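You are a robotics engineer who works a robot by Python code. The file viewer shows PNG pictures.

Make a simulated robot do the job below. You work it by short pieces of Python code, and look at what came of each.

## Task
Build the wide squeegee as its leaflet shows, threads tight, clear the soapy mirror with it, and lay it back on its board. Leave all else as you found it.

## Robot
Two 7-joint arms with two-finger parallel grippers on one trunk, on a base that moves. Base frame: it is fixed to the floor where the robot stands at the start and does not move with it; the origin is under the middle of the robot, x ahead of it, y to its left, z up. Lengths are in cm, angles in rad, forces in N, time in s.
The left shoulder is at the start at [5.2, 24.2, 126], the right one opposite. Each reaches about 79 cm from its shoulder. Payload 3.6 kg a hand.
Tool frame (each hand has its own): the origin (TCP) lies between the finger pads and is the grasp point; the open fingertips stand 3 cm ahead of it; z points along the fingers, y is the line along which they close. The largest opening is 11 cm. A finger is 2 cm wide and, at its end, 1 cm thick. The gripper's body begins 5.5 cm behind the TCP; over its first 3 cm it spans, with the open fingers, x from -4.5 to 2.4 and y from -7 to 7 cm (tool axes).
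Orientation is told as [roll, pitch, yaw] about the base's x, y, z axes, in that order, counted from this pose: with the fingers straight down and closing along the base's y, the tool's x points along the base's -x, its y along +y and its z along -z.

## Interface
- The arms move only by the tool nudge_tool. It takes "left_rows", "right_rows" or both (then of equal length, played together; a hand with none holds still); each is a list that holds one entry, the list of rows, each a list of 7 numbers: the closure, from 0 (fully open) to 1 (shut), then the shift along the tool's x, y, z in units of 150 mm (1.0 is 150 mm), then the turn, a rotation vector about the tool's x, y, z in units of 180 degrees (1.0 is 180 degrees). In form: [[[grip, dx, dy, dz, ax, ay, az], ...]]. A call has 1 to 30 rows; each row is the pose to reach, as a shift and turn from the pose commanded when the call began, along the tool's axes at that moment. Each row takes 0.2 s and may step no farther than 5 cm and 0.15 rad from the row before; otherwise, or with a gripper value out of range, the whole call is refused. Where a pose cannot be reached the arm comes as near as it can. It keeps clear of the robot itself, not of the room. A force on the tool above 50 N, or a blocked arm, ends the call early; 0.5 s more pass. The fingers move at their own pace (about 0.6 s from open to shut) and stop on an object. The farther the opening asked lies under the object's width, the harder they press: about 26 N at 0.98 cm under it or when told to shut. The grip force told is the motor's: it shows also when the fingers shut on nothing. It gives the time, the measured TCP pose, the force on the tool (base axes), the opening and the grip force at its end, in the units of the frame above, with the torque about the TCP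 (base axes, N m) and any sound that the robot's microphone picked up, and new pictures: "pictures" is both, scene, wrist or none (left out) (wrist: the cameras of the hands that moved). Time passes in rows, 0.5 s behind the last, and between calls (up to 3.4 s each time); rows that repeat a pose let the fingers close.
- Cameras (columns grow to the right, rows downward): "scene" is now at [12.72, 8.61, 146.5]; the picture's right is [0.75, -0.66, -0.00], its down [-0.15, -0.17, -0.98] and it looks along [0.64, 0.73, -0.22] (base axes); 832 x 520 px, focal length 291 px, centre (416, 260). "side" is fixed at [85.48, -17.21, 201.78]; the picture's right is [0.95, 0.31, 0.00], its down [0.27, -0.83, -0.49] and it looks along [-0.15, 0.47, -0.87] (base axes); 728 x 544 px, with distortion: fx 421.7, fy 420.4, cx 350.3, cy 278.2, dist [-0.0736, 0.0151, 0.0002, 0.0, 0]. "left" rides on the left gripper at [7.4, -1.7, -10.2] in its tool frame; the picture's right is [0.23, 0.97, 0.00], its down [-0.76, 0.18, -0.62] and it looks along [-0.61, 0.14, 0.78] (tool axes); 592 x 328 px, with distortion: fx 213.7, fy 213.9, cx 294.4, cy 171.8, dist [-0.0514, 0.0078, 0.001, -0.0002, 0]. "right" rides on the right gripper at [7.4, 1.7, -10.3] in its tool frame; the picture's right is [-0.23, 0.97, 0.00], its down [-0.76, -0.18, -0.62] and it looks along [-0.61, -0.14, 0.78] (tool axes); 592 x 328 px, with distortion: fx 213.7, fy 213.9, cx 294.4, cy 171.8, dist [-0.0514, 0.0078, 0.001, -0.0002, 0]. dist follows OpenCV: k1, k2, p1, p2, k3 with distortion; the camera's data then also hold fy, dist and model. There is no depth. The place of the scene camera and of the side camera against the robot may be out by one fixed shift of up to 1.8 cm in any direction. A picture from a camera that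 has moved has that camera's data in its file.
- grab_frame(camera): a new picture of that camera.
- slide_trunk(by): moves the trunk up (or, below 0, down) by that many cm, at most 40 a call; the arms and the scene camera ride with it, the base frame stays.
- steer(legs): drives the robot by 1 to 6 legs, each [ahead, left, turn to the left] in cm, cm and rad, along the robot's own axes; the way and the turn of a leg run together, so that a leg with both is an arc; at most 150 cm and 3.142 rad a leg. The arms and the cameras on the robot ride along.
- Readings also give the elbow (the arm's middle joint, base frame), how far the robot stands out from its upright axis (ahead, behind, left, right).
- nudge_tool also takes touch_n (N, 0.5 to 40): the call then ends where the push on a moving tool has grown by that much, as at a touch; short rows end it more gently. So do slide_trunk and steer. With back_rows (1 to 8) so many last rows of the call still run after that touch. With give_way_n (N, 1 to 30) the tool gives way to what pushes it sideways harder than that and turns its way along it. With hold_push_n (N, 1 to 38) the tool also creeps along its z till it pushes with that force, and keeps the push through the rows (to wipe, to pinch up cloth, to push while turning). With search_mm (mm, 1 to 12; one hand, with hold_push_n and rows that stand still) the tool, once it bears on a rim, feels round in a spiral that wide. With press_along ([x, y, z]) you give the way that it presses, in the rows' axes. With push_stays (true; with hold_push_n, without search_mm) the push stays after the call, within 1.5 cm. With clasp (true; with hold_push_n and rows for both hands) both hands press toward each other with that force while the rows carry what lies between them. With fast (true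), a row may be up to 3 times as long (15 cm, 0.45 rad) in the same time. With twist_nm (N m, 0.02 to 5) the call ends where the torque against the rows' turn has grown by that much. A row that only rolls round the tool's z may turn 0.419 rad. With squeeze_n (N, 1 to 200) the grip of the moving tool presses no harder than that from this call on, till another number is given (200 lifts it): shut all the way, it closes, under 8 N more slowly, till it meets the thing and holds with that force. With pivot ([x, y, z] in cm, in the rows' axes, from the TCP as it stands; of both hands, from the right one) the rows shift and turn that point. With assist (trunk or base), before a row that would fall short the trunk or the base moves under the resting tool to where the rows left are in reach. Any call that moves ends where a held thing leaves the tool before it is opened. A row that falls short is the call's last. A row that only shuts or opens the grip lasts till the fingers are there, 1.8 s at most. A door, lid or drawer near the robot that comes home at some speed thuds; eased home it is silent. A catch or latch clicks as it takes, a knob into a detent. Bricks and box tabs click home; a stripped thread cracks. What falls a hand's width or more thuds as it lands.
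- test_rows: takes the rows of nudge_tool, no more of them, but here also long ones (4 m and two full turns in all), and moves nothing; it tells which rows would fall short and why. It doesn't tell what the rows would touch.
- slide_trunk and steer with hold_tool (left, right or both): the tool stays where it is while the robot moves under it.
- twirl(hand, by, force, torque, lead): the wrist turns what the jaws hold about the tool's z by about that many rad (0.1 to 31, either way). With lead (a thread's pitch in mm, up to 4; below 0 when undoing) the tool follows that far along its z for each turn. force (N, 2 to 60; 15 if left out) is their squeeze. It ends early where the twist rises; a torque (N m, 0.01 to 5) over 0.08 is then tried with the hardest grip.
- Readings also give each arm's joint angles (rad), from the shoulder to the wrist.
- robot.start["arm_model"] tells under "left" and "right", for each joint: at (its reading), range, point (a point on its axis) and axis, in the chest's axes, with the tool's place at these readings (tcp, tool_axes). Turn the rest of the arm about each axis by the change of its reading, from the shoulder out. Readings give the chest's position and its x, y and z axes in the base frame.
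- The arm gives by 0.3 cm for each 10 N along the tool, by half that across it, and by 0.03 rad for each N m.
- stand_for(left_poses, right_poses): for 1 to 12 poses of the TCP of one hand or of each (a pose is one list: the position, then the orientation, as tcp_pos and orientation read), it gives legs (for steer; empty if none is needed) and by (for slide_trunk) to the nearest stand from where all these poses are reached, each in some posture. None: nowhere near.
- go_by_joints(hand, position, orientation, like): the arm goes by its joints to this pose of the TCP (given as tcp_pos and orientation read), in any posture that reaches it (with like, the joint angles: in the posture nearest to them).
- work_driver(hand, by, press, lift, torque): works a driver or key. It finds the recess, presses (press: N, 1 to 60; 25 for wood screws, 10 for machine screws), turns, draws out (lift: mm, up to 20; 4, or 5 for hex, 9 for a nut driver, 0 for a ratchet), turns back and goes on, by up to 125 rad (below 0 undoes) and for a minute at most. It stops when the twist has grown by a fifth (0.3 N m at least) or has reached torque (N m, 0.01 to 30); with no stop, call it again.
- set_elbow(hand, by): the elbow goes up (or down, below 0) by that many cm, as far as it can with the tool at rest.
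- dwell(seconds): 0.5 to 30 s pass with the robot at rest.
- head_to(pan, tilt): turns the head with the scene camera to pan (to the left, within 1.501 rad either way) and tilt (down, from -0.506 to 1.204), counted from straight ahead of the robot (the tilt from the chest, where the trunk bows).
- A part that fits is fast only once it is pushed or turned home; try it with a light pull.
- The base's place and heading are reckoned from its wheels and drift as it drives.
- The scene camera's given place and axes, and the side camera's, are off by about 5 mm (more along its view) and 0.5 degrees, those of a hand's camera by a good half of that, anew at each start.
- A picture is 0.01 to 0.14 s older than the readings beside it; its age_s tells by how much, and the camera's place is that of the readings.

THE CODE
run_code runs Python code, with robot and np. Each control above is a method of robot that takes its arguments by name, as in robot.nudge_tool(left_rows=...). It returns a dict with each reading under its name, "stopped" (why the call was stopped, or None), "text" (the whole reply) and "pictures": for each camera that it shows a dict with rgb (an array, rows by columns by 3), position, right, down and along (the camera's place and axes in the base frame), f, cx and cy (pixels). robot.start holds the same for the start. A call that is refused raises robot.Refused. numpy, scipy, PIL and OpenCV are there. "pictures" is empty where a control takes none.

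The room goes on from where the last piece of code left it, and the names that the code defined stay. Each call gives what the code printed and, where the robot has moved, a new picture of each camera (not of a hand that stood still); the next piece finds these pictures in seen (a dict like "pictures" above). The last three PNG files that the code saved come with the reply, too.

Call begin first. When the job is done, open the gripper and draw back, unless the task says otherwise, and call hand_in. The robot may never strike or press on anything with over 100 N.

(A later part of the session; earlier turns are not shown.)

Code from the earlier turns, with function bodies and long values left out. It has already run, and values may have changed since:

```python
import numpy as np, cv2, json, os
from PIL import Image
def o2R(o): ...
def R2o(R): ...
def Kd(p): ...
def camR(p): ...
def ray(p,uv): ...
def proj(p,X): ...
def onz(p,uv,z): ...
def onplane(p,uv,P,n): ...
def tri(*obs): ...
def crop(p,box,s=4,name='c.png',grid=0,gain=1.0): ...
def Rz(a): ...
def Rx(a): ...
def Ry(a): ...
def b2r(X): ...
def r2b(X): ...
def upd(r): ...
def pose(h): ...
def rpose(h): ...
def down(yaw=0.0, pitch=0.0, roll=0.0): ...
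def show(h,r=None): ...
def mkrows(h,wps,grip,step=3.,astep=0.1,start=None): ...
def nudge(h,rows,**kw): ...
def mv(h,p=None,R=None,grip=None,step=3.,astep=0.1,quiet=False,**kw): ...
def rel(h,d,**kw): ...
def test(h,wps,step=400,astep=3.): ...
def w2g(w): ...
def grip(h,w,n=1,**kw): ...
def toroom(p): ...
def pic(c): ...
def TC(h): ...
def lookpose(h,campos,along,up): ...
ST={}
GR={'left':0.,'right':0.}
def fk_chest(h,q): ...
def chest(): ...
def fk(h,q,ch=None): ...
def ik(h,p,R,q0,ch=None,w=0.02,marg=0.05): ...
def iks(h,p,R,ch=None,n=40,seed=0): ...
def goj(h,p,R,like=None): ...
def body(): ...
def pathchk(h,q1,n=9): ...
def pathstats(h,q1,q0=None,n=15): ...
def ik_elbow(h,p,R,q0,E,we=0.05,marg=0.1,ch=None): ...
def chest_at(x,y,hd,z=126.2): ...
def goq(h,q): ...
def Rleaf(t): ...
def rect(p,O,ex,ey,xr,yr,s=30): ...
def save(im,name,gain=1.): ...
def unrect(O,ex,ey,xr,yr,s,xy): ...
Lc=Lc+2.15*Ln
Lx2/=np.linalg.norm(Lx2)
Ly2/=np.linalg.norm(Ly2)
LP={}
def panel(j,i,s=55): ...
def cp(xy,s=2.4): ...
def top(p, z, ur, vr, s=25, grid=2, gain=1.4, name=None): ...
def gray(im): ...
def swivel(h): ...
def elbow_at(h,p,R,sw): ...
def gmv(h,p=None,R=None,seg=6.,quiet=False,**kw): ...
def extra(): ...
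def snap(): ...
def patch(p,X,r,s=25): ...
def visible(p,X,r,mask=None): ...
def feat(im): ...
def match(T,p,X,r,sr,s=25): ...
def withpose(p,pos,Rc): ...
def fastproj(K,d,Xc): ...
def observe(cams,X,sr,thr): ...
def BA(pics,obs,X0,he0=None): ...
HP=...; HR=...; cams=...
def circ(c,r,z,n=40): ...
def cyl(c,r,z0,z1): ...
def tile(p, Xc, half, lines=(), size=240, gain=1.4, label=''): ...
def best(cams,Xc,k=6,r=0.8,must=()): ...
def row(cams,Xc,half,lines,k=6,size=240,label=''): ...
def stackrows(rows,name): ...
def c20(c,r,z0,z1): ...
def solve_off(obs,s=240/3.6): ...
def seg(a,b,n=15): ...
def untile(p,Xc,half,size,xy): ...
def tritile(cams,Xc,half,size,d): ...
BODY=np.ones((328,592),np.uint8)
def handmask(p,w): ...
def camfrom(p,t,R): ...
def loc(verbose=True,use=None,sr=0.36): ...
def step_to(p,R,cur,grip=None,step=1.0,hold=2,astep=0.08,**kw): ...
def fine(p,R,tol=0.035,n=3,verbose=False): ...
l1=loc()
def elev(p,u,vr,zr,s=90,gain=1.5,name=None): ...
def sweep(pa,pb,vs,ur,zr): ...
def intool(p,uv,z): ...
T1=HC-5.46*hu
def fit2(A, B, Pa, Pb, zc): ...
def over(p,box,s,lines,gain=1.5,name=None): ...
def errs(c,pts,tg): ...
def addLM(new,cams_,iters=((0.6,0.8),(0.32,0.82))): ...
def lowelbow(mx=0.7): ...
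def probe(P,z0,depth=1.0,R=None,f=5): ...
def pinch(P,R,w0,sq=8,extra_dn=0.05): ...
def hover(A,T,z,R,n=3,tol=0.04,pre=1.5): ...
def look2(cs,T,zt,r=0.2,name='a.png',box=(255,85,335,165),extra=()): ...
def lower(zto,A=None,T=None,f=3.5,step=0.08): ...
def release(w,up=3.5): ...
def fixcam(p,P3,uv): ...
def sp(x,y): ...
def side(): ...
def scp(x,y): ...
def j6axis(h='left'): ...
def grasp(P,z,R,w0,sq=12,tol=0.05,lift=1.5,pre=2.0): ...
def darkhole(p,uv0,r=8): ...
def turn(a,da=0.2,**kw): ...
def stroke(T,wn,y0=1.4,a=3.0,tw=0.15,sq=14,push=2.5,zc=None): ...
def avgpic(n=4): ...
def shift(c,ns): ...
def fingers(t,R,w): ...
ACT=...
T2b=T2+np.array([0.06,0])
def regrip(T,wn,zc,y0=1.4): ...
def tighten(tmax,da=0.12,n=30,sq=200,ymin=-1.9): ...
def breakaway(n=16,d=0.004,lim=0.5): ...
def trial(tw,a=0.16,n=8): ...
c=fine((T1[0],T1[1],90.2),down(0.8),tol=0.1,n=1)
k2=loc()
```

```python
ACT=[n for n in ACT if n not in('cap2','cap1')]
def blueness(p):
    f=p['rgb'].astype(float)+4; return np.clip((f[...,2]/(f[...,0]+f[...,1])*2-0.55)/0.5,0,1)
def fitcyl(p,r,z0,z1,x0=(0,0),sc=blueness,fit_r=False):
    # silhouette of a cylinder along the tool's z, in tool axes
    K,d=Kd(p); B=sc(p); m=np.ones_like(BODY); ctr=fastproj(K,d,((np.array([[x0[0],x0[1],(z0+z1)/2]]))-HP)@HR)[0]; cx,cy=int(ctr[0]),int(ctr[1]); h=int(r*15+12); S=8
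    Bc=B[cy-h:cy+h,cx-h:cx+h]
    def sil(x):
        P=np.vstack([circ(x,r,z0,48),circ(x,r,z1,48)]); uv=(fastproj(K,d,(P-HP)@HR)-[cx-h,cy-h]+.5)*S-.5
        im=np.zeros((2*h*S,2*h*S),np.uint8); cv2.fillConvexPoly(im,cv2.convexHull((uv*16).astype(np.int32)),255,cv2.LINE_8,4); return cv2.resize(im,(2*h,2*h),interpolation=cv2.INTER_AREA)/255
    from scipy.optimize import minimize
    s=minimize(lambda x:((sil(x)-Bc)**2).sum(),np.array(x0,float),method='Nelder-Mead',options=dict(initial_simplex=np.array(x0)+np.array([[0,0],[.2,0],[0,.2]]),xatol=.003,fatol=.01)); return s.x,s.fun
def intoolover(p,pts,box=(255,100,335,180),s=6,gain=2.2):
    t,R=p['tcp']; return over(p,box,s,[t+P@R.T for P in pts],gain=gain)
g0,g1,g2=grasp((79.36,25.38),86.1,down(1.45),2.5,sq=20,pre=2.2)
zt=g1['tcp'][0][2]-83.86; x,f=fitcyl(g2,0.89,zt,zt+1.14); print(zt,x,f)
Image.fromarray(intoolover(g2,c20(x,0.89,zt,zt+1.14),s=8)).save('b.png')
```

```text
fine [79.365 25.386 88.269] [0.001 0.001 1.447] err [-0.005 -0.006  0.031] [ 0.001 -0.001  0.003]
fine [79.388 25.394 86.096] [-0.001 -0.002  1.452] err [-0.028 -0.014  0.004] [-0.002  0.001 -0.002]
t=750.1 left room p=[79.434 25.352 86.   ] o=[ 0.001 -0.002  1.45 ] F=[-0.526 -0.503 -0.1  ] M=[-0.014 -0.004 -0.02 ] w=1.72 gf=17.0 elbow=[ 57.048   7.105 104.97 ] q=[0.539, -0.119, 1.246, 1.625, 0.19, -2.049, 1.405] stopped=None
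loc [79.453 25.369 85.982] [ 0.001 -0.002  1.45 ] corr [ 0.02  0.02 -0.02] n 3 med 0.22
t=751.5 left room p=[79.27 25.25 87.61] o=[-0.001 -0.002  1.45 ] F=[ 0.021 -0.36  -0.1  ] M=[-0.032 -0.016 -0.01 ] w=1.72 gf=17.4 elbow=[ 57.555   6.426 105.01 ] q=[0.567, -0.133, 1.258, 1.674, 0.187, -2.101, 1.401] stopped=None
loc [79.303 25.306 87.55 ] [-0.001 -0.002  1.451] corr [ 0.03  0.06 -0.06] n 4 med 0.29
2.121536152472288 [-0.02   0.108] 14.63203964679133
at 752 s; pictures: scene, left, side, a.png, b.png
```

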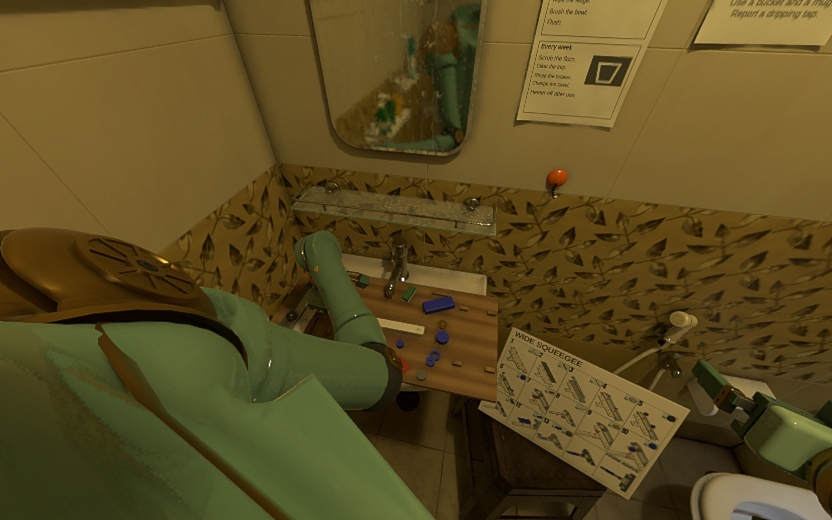

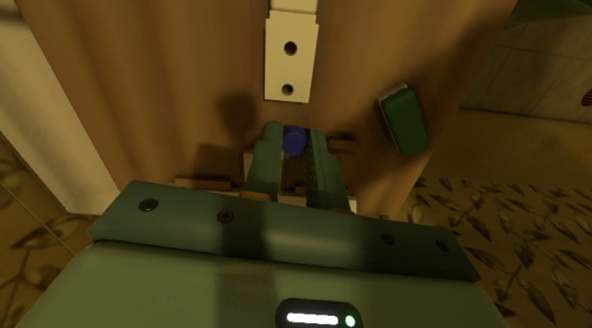

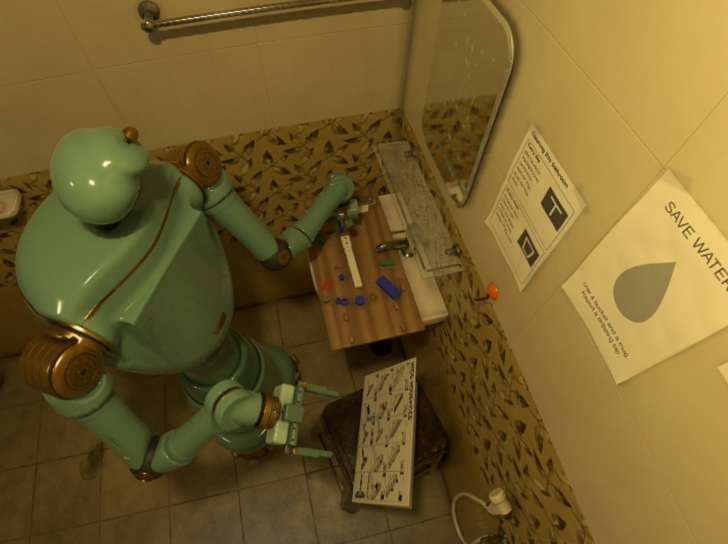

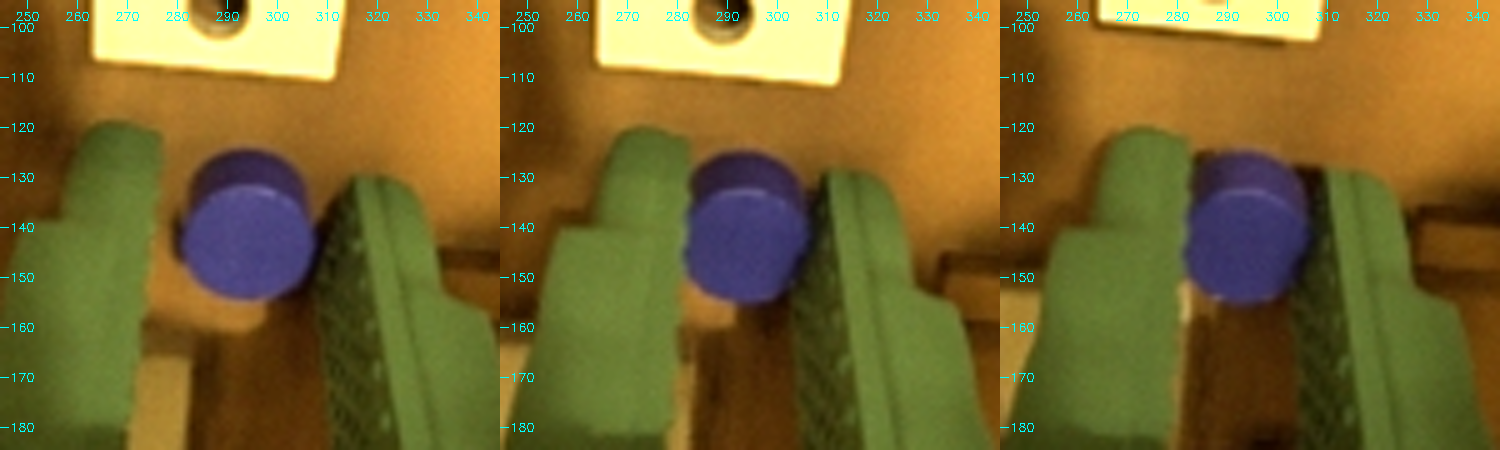

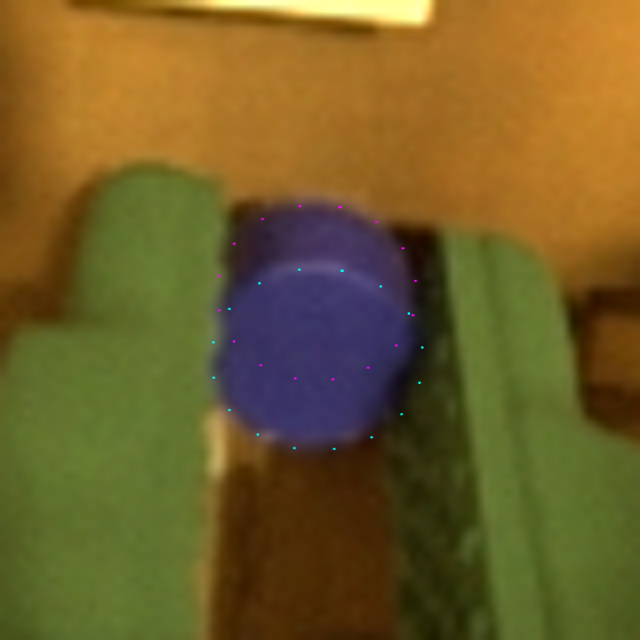

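```python
A=np.array([0.01,0.03,3.26]); P1=np.array([70.83,36.02])
gmv('left',(78,27,91),quiet=True,step=2); gmv('left',(70.8,36,91.2),down(1.3),step=2)
c1,c=hover(A,P1,88.6,down(1.3),pre=2.4)
look2([c1,c],P1,85.0,0.24,extra=[circ(P1,0.25,84.15,13)])
```

```text
t=754.1 left room p=[70.783 36.065 91.14 ] o=[-0.001  0.005  1.301] F=[-0.063  1.08   0.1  ] M=[-0.004  0.014  0.   ] w=1.72 gf=17.8 elbow=[ 57.268  11.357 104.32 ] q=[0.503, 0.0, 1.501, 1.873, 0.436, -2.396, 1.084] stopped=None
hover [70.78  36.055 88.487] [-0.001 -0.002  1.3  ] err [ 0.076 -0.038]
at 759 s; pictures: scene, left, side, a.png
```

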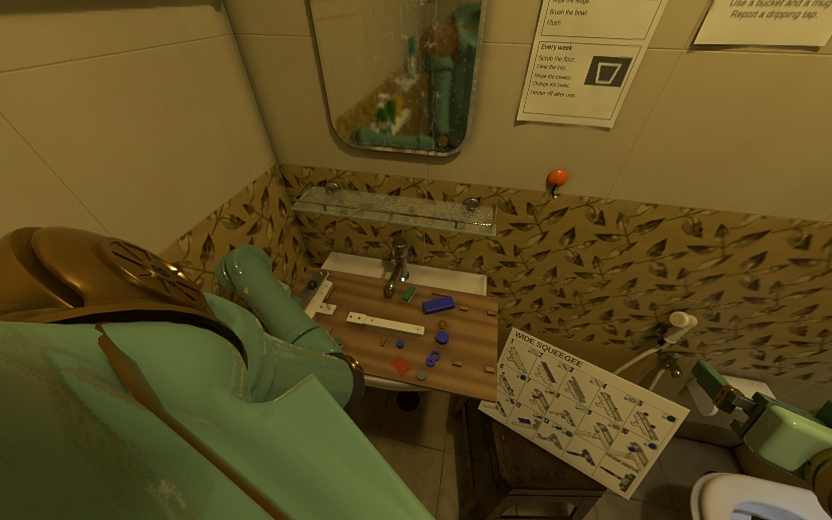

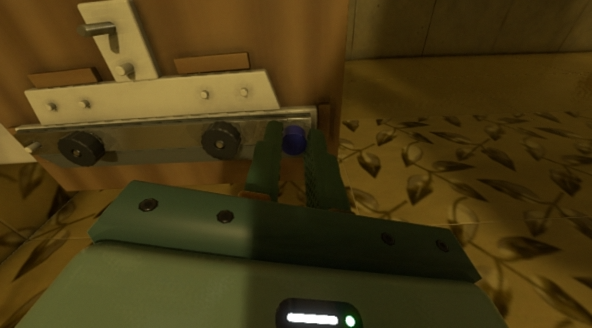

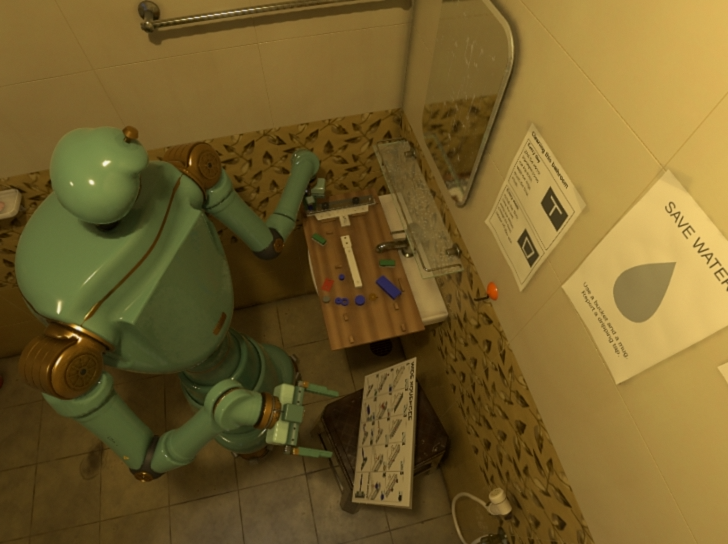

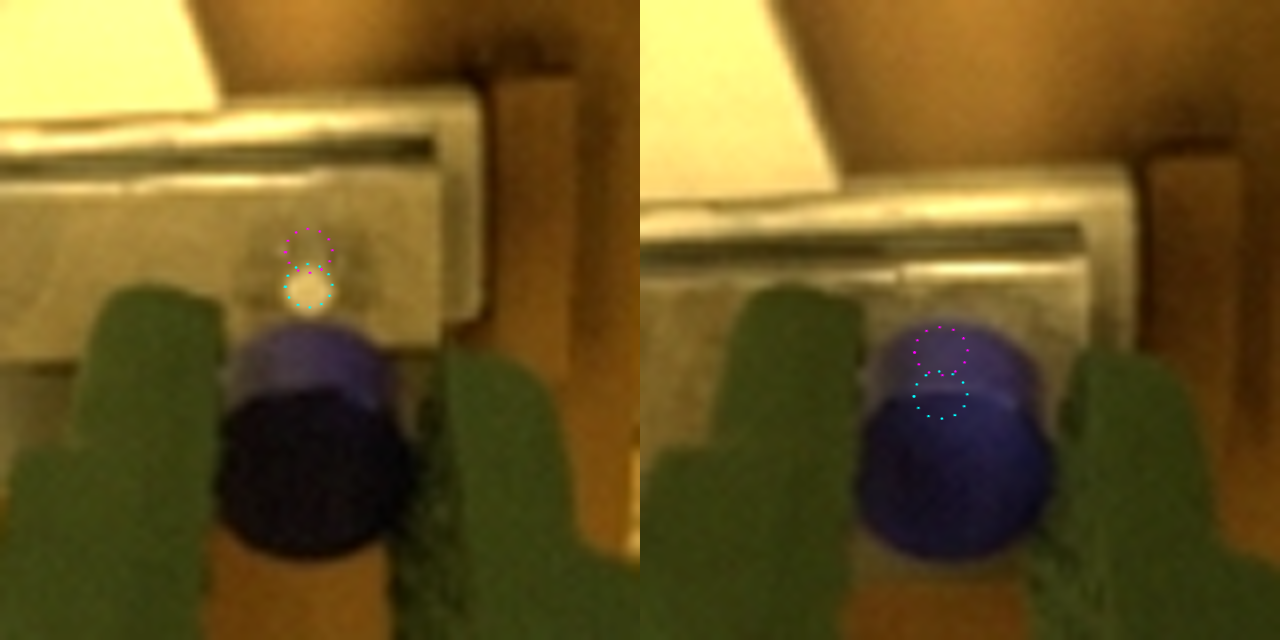

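```python
c2,st=lower(87.2,A,P1+[0,0.02],f=4,step=0.05)
upd(robot.dwell(seconds=0.6)); show('left')
```

```text
lower [70.885 36.114 87.419] F [0.187 0.122 1.8  ] stopped [-0.029 -0.077] pose now lies on the row's line, as far along as the tool got
t=764.3 left room p=[70.859 36.136 87.42 ] o=[-0.001 -0.002  1.301] F=[-0.497 -0.057  1.4  ] M=[-0.019 -0.012 -0.02 ] w=1.72 gf=17.9 elbow=[ 54.753  12.425 102.65 ] q=[0.405, -0.012, 1.463, 1.78, 0.443, -2.243, 1.086] stopped=None
at 764 s; pictures: scene, left, side
```

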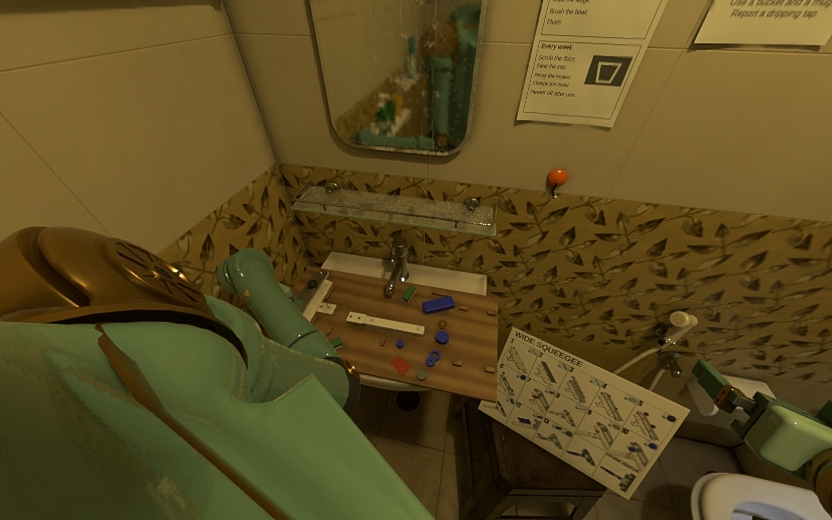

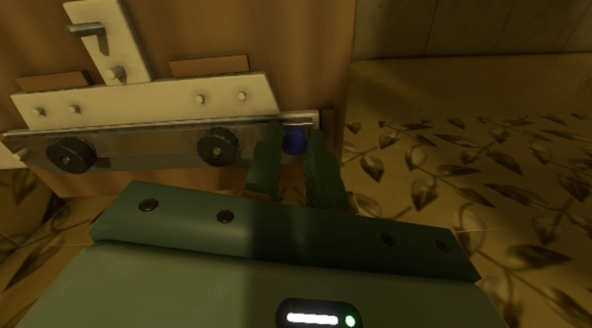

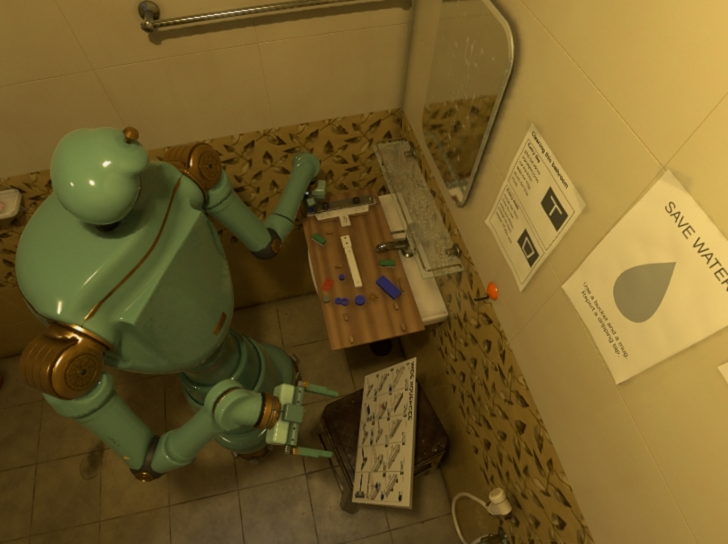

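```python
def press(fmax,d=0.08,n=16,dirn=(0,0,-1)):
    out=[]; R=rpose('left')[1]; v=R.T@np.array(dirn,float)*d/15
    for i in range(n):
        nudge('left',[[GR['left'],*map(float,v),0,0,0]]*3); F=-float(b2r(ST['left_force'])@np.array(dirn)); c=loc(False); out.append((round(float(c['tcp'][0][2]),2),round(F,1)))
        if extra(): print(i,extra())
        if F>fmax or ST['stopped']: break
    print(out); return c
c3=press(16)
Image.fromarray(np.hstack([crop(g,(255,100,335,170),8,None,grid=10,gain=2.5) for g in (c2,c3)])).save('a.png')
```

```text
5 heard: snap
[(87.42, 1.1), (87.41, 4.1), (87.41, 5.8), (87.4, 7.2), (87.4, 8.0), (87.41, 11.7), (87.39, 12.0), (87.4, 13.8), (87.37, 14.2), (87.37, 14.7), (87.36, 18.6)]
at 772 s; pictures: scene, side, a.png
```

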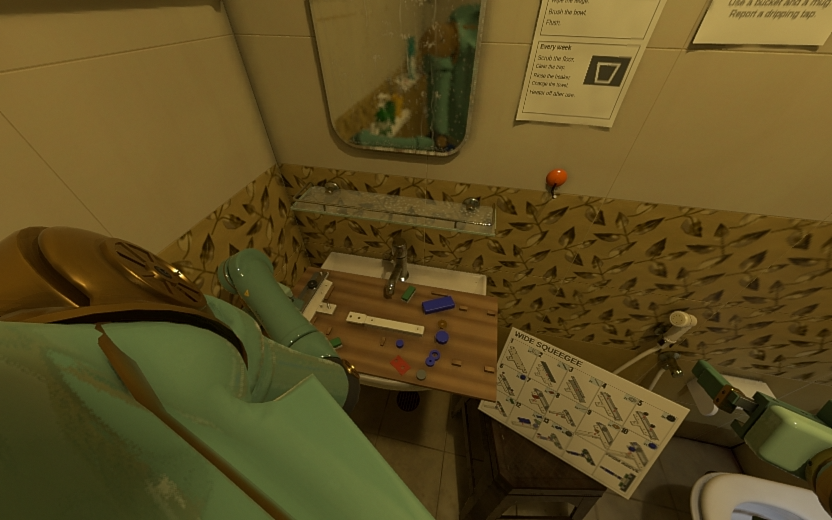

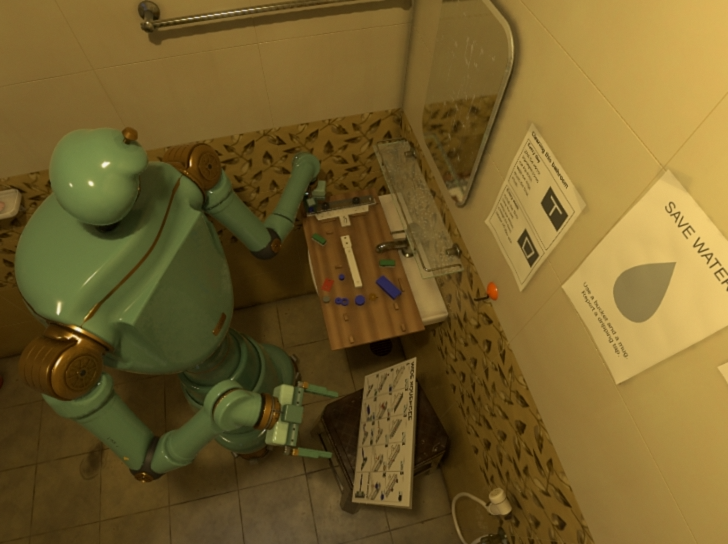

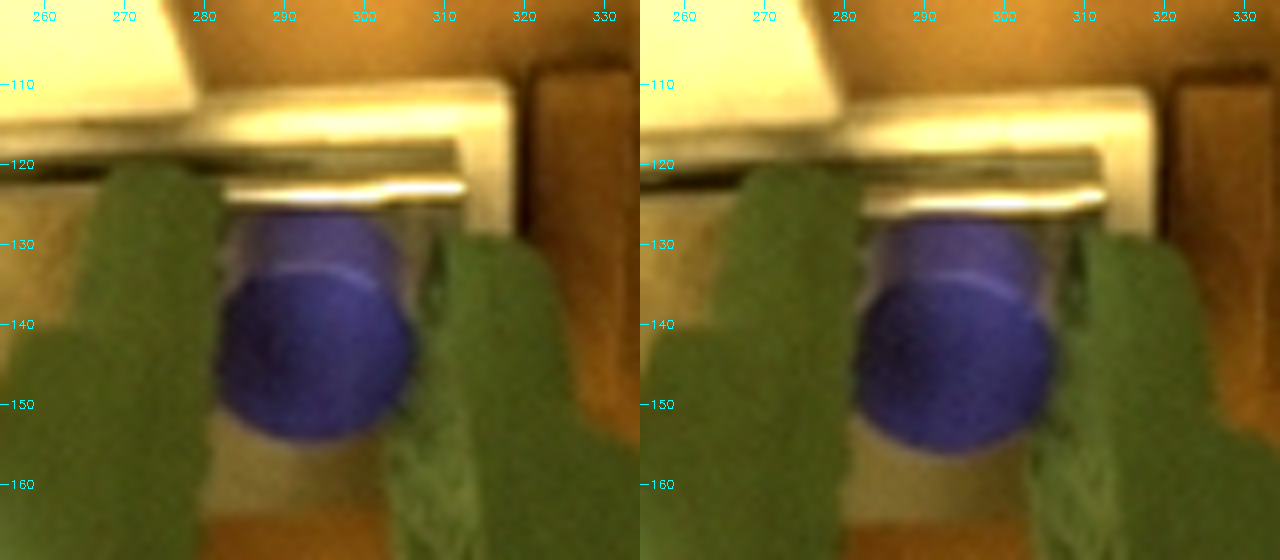

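```python
rel('left',(0,0,0.75),step=0.3); release(2.6,4)
gmv('left',(74,25,92),down(0.6),quiet=True)
Rc=down(0.016,-0.28); C1=np.array([75.82,7.72,83.35]); Pc=C1-Rc@np.array([0,0,2.95]); print(Pc)
g0,g1,g2=grasp(Pc,Pc[2],Rc,2.6,sq=20,pre=2.2)
def tool_of(c,P): t,R=c['tcp']; return (np.array(P)-t)@R
capT=[tool_of(g1,q) for q in c20(C1,0.89,82.72,83.86)]
Image.fromarray(np.hstack([intoolover(g,capT,s=8) for g in(g1,g2)])).save('b.png')
```

```text
t=773.0 left room p=[70.791 36.06  87.45 ] o=[0.002 0.004 1.304] F=[ 0.949 -0.556 -1.2  ] M=[ 0.018 -0.068  0.02 ] w=1.72 gf=17.2 elbow=[ 55.109  12.321 102.67 ] q=[0.41, -0.012, 1.468, 1.778, 0.44, -2.248, 1.084] stopped=None
[75.005  7.707 86.185]
fine [75.122  7.679 88.314] [ 0.004 -0.28   0.017] err [-0.117  0.028  0.071] [-0.003 -0.    -0.002]
fine [75.     7.667 86.24 ] [ 0.004 -0.281  0.016] err [ 0.005  0.04  -0.055] [-0.004  0.001 -0.001]
t=785.2 left room p=[75.048  7.581 86.27 ] o=[ 0.006 -0.281  0.016] F=[ 0.134 -1.354  0.2  ] M=[ 0.007 -0.027 -0.02 ] w=1.68 gf=18.1 elbow=[ 42.417  15.979 100.67 ] q=[-0.094, -0.023, 0.209, 1.95, 0.51, -1.864, 0.911] stopped=None
loc [75.077  7.617 86.244] [ 0.006 -0.281  0.016] corr [ 0.03  0.04 -0.03] n 5 med 0.46
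t=786.5 left room p=[75.03   7.707 87.7  ] o=[ 0.004 -0.281  0.016] F=[ 0.143 -0.547 -0.3  ] M=[ 0.004 -0.014  0.01 ] w=1.68 gf=17.7 elbow=[ 42.398  15.492 100.81 ] q=[-0.084, -0.042, 0.229, 1.995, 0.531, -1.932, 0.915] stopped=None
loc [75.057  7.719 87.681] [ 0.004 -0.281  0.016] corr [ 0.03  0.01 -0.02] n 4 med 0.3
at 787 s; pictures: scene, left, side, a.png, b.png
```

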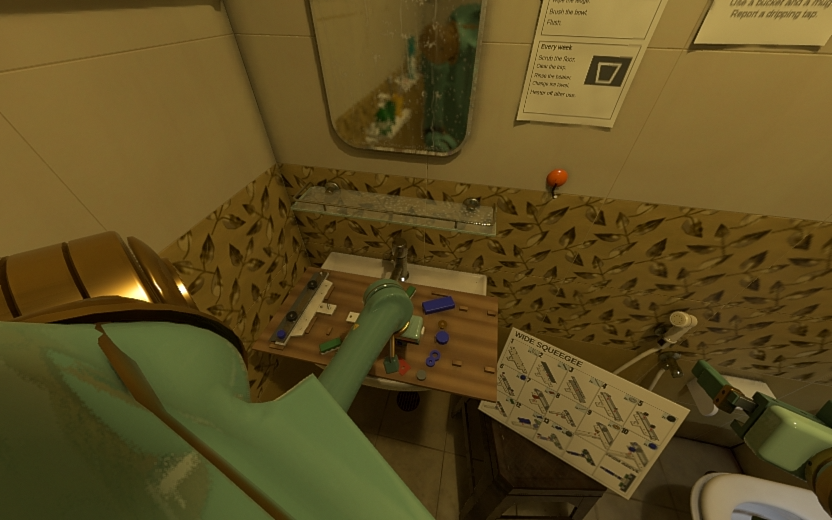

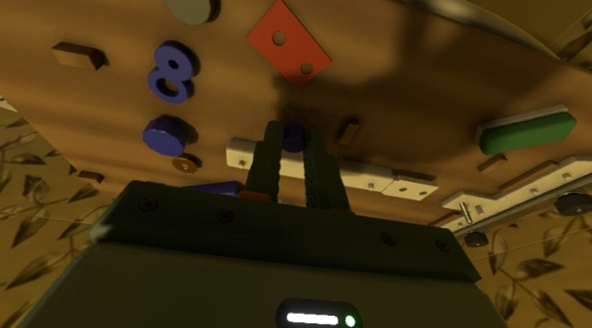

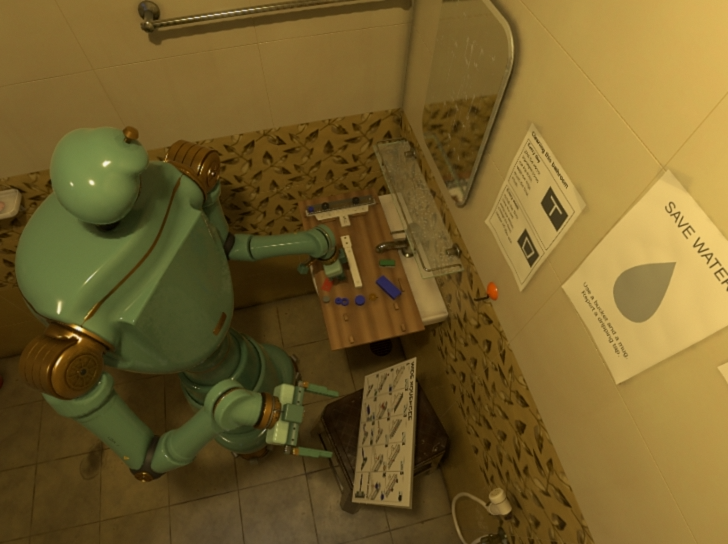

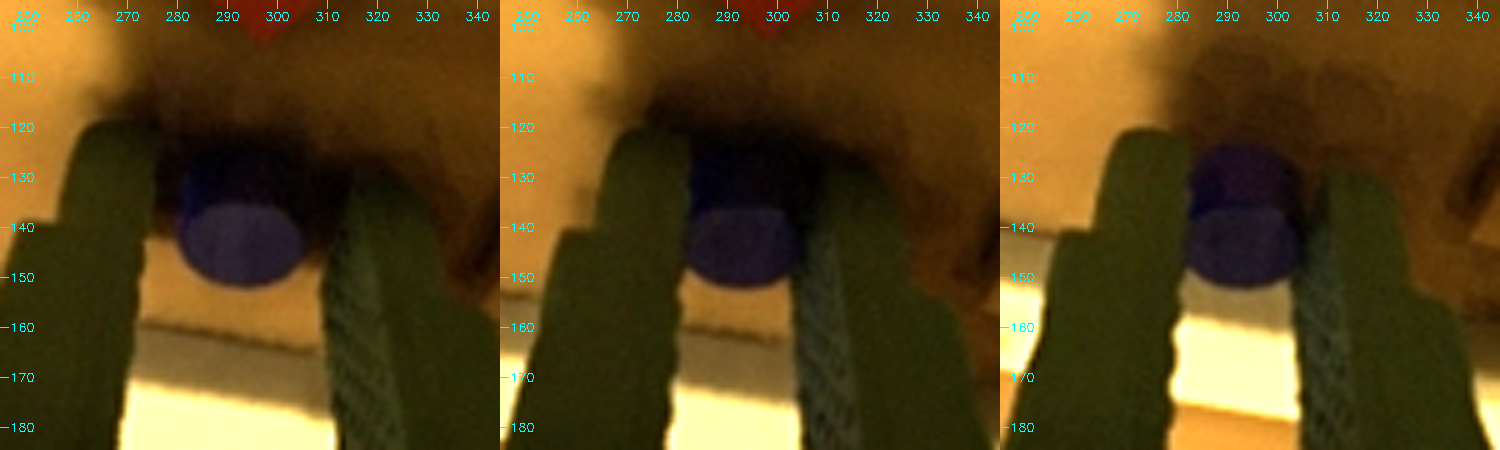

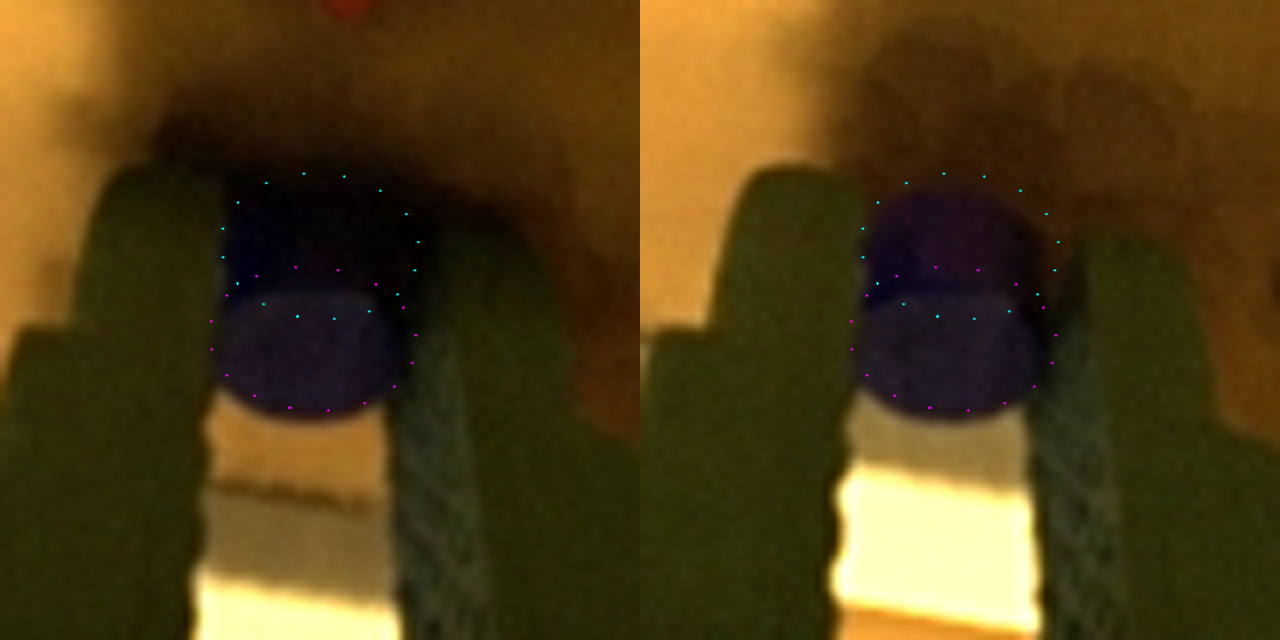

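```python
Ct=onz(g1,(292.9,144.0),83.9); print(Ct)
A=tool_of(g1,[Ct[0],Ct[1],82.74]); print(A)
capT=[tool_of(g1,q) for q in c20(Ct,0.87,82.74,83.9)]
P2=np.array([92.1,36.38]); zc=85.0+g1['tcp'][0][2]-82.74; print('contact',zc)
gmv('left',(76,12,91),quiet=True,step=2); lowelbow(); gmv('left',(82,33,91.5),quiet=True,step=2); lowelbow(); gmv('left',(91.2,36.3,91.3),Rc,step=1.5)
c1,c=hover(A,P2,zc+0.35,Rc,pre=2.0)
look2([c1,c],P2,85.0,0.24,extra=[circ(P2,0.25,84.15,13)])
Image.fromarray(np.hstack([intoolover(g,capT,s=8) for g in(c1,c)])).save('b.png')
```

```text
[75.964  7.711 83.9  ]
[0.119 0.059 3.613]
contact 88.5036327033905
t=792.0 left room p=[91.241 36.364 91.43 ] o=[ 0.005 -0.281  0.013] F=[-0.158  0.324  0.5  ] M=[ 0.022 -0.001  0.   ] w=1.68 gf=17.3 elbow=[ 57.673  29.258 107.45 ] q=[0.171, 0.586, 0.661, 1.274, 0.97, -1.766, 0.361] stopped=None
hover [91.178 36.283 88.847] [ 0.005 -0.277  0.015] err [0.05  0.008]
at 797 s; pictures: scene, left, side, a.png, b.png
```

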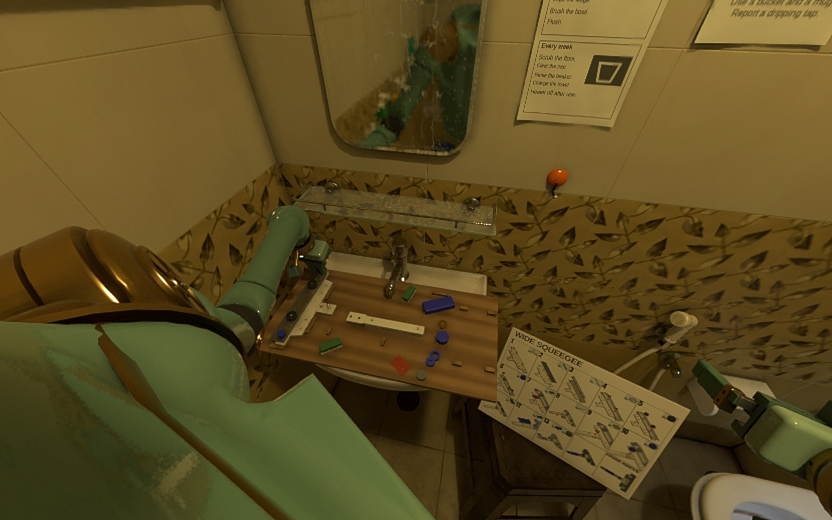

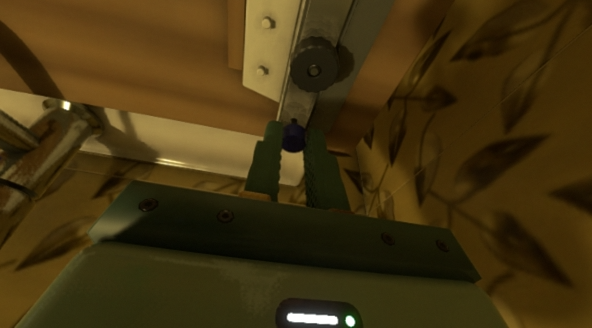

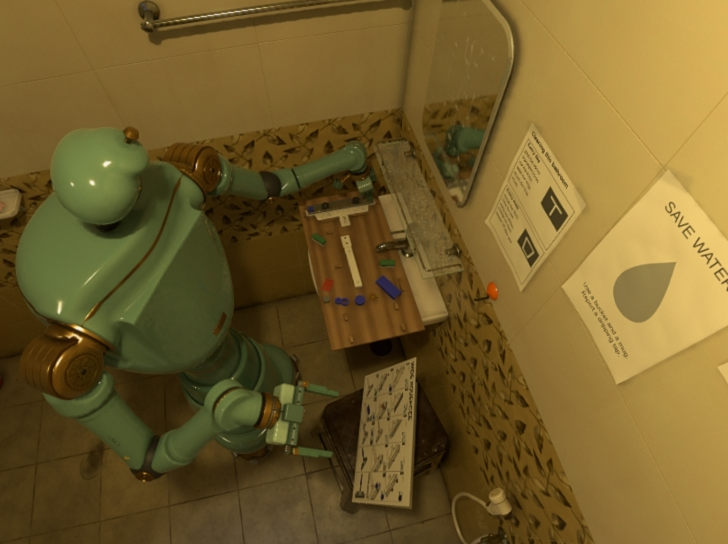

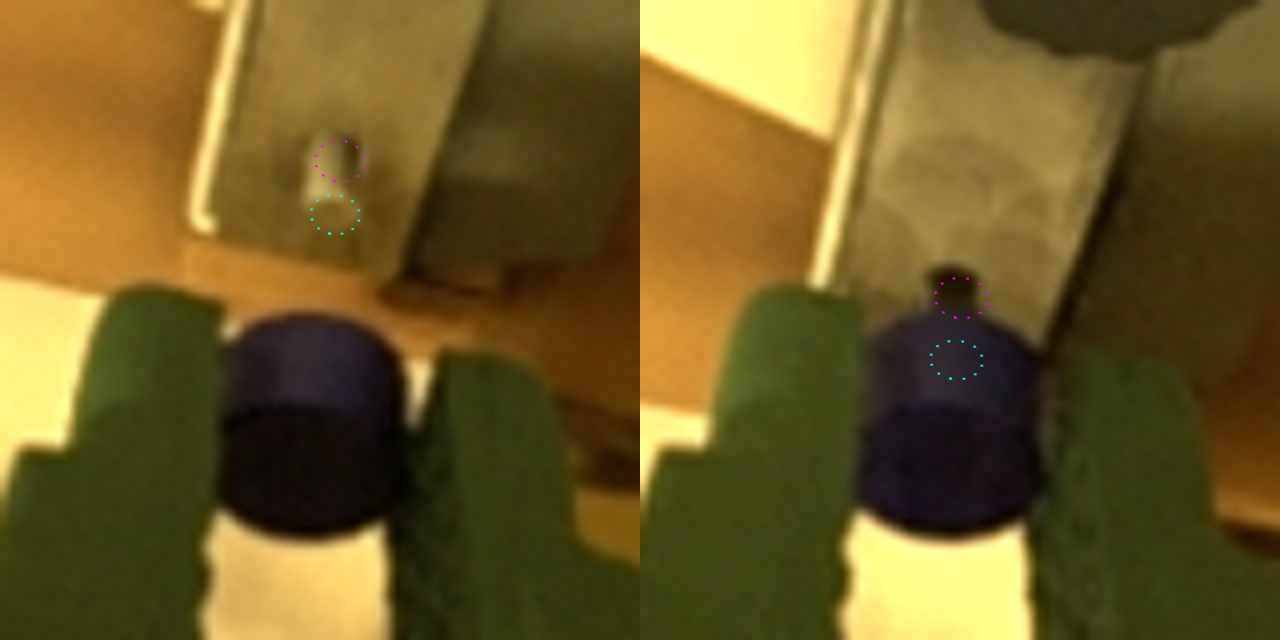

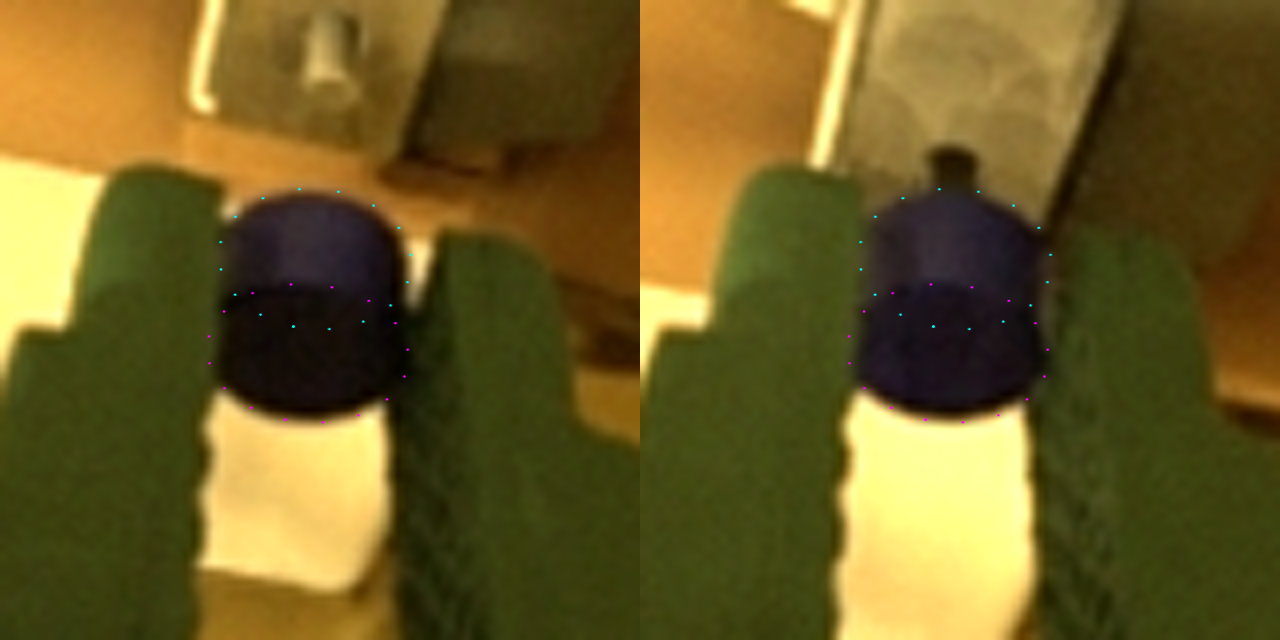

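```python
P2=np.array([92.09,36.31])
c2,st=lower(87.3,A,P2,f=4,step=0.05)
print('sunk',zc-c2['tcp'][0][2])
if zc-c2['tcp'][0][2]>0.6: c3=press(15)
Image.fromarray(np.hstack([intoolover(g,capT,s=8) for g in(c2,loc())])).save('b.png')
```

```text
lower [91.278 36.201 87.667] F [-0.274 -0.071  2.9  ] stopped [-0.063  0.01 ] pose now lies on the row's line, as far along as the tool got
sunk 0.8369156276374099
5 heard: snap
[(87.67, 1.2), (87.67, 3.5), (87.66, 4.3), (87.65, 6.7), (87.66, 8.5), (87.66, 10.6), (87.65, 10.4), (87.65, 12.8), (87.62, 13.4), (87.59, 14.4), (87.54, 16.1)]
loc [91.289 36.138 87.585] [ 0.004 -0.288  0.017] corr [ 0.04 -0.02  0.03] n 2 med 1.11
at 811 s; pictures: scene, left, side, b.png
```

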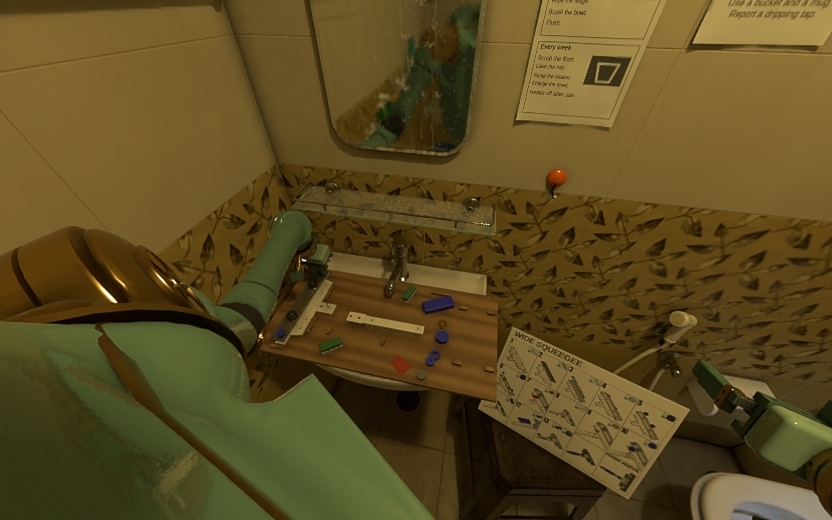

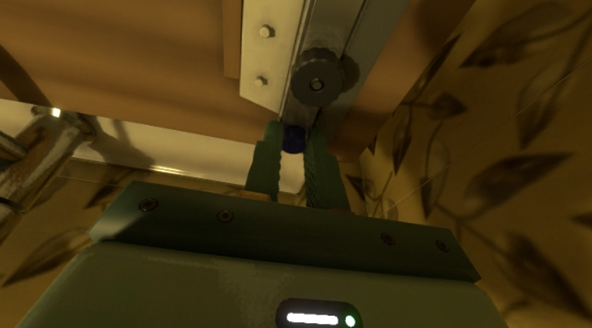

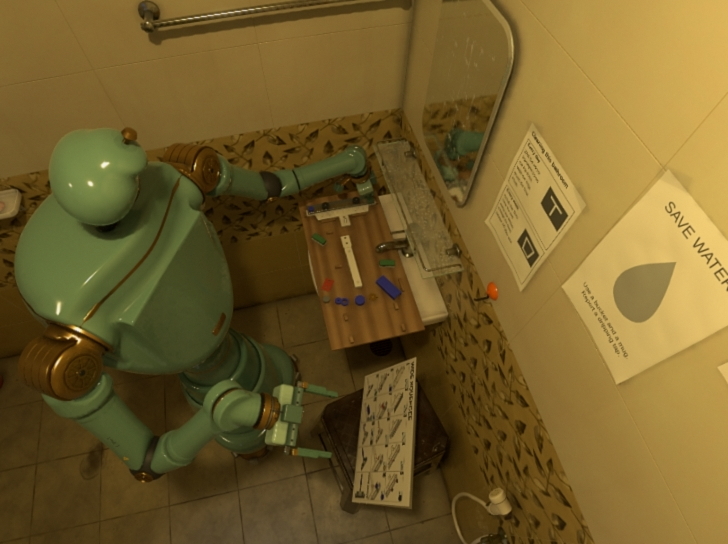

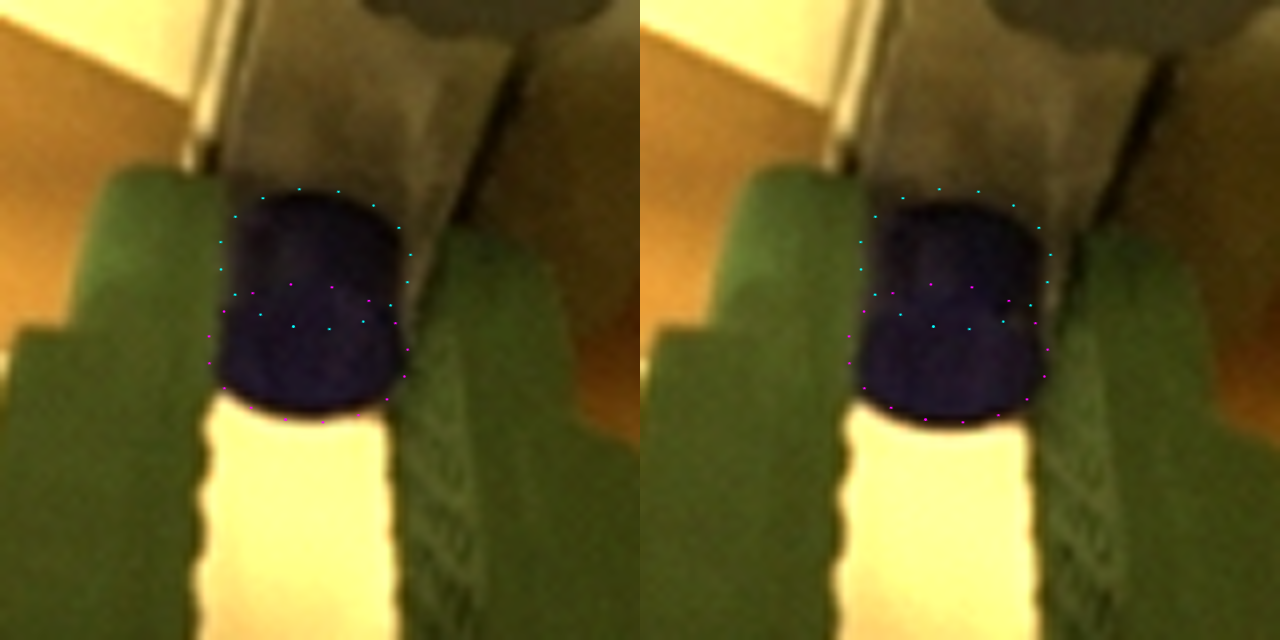

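```python
rel('left',(0,0,0.68),step=0.3); release(2.6,3.5)
gmv('left',(85,33,92),down(0.016,-0.1),quiet=True); lowelbow()
gmv('left',(77,7,90),down(0.016),grip=w2g(6)); gk=loc()
top(gk,82.9,(67,75),(1.5,10.5),100,grid=1,name='a.png')
im=rect(LP[(1,-5)],Lc,Lx2,Ly2,(-10.5,-4.5),(-4,1.5),150); save(im,'b.png',1.5)
```

```text
t=811.3 left room p=[91.246 36.175 87.59 ] o=[ 0.006 -0.282  0.016] F=[0.818 2.187 3.   ] M=[ 0.026 -0.073  0.02 ] w=1.69 gf=17.5 elbow=[ 57.711  29.224 107.29 ] q=[0.176, 0.581, 0.62, 1.15, 0.906, -1.592, 0.272] stopped=None
t=817.4 left room p=[77.023  7.015 90.12 ] o=[-0.002  0.     0.021] F=[-0.758 -1.294 -1.1  ] M=[-0.021  0.024  0.02 ] w=6.02 gf=0.0 elbow=[ 49.475  12.319 101.73 ] q=[0.171, -0.037, 0.319, 1.848, 0.939, -2.536, 1.211] stopped=None
loc [76.946  6.932 90.128] [-0.002  0.     0.023] corr [-0.08 -0.08  0.01] n 10 med 0.25
at 817 s; pictures: scene, left, side, a.png, b.png
```

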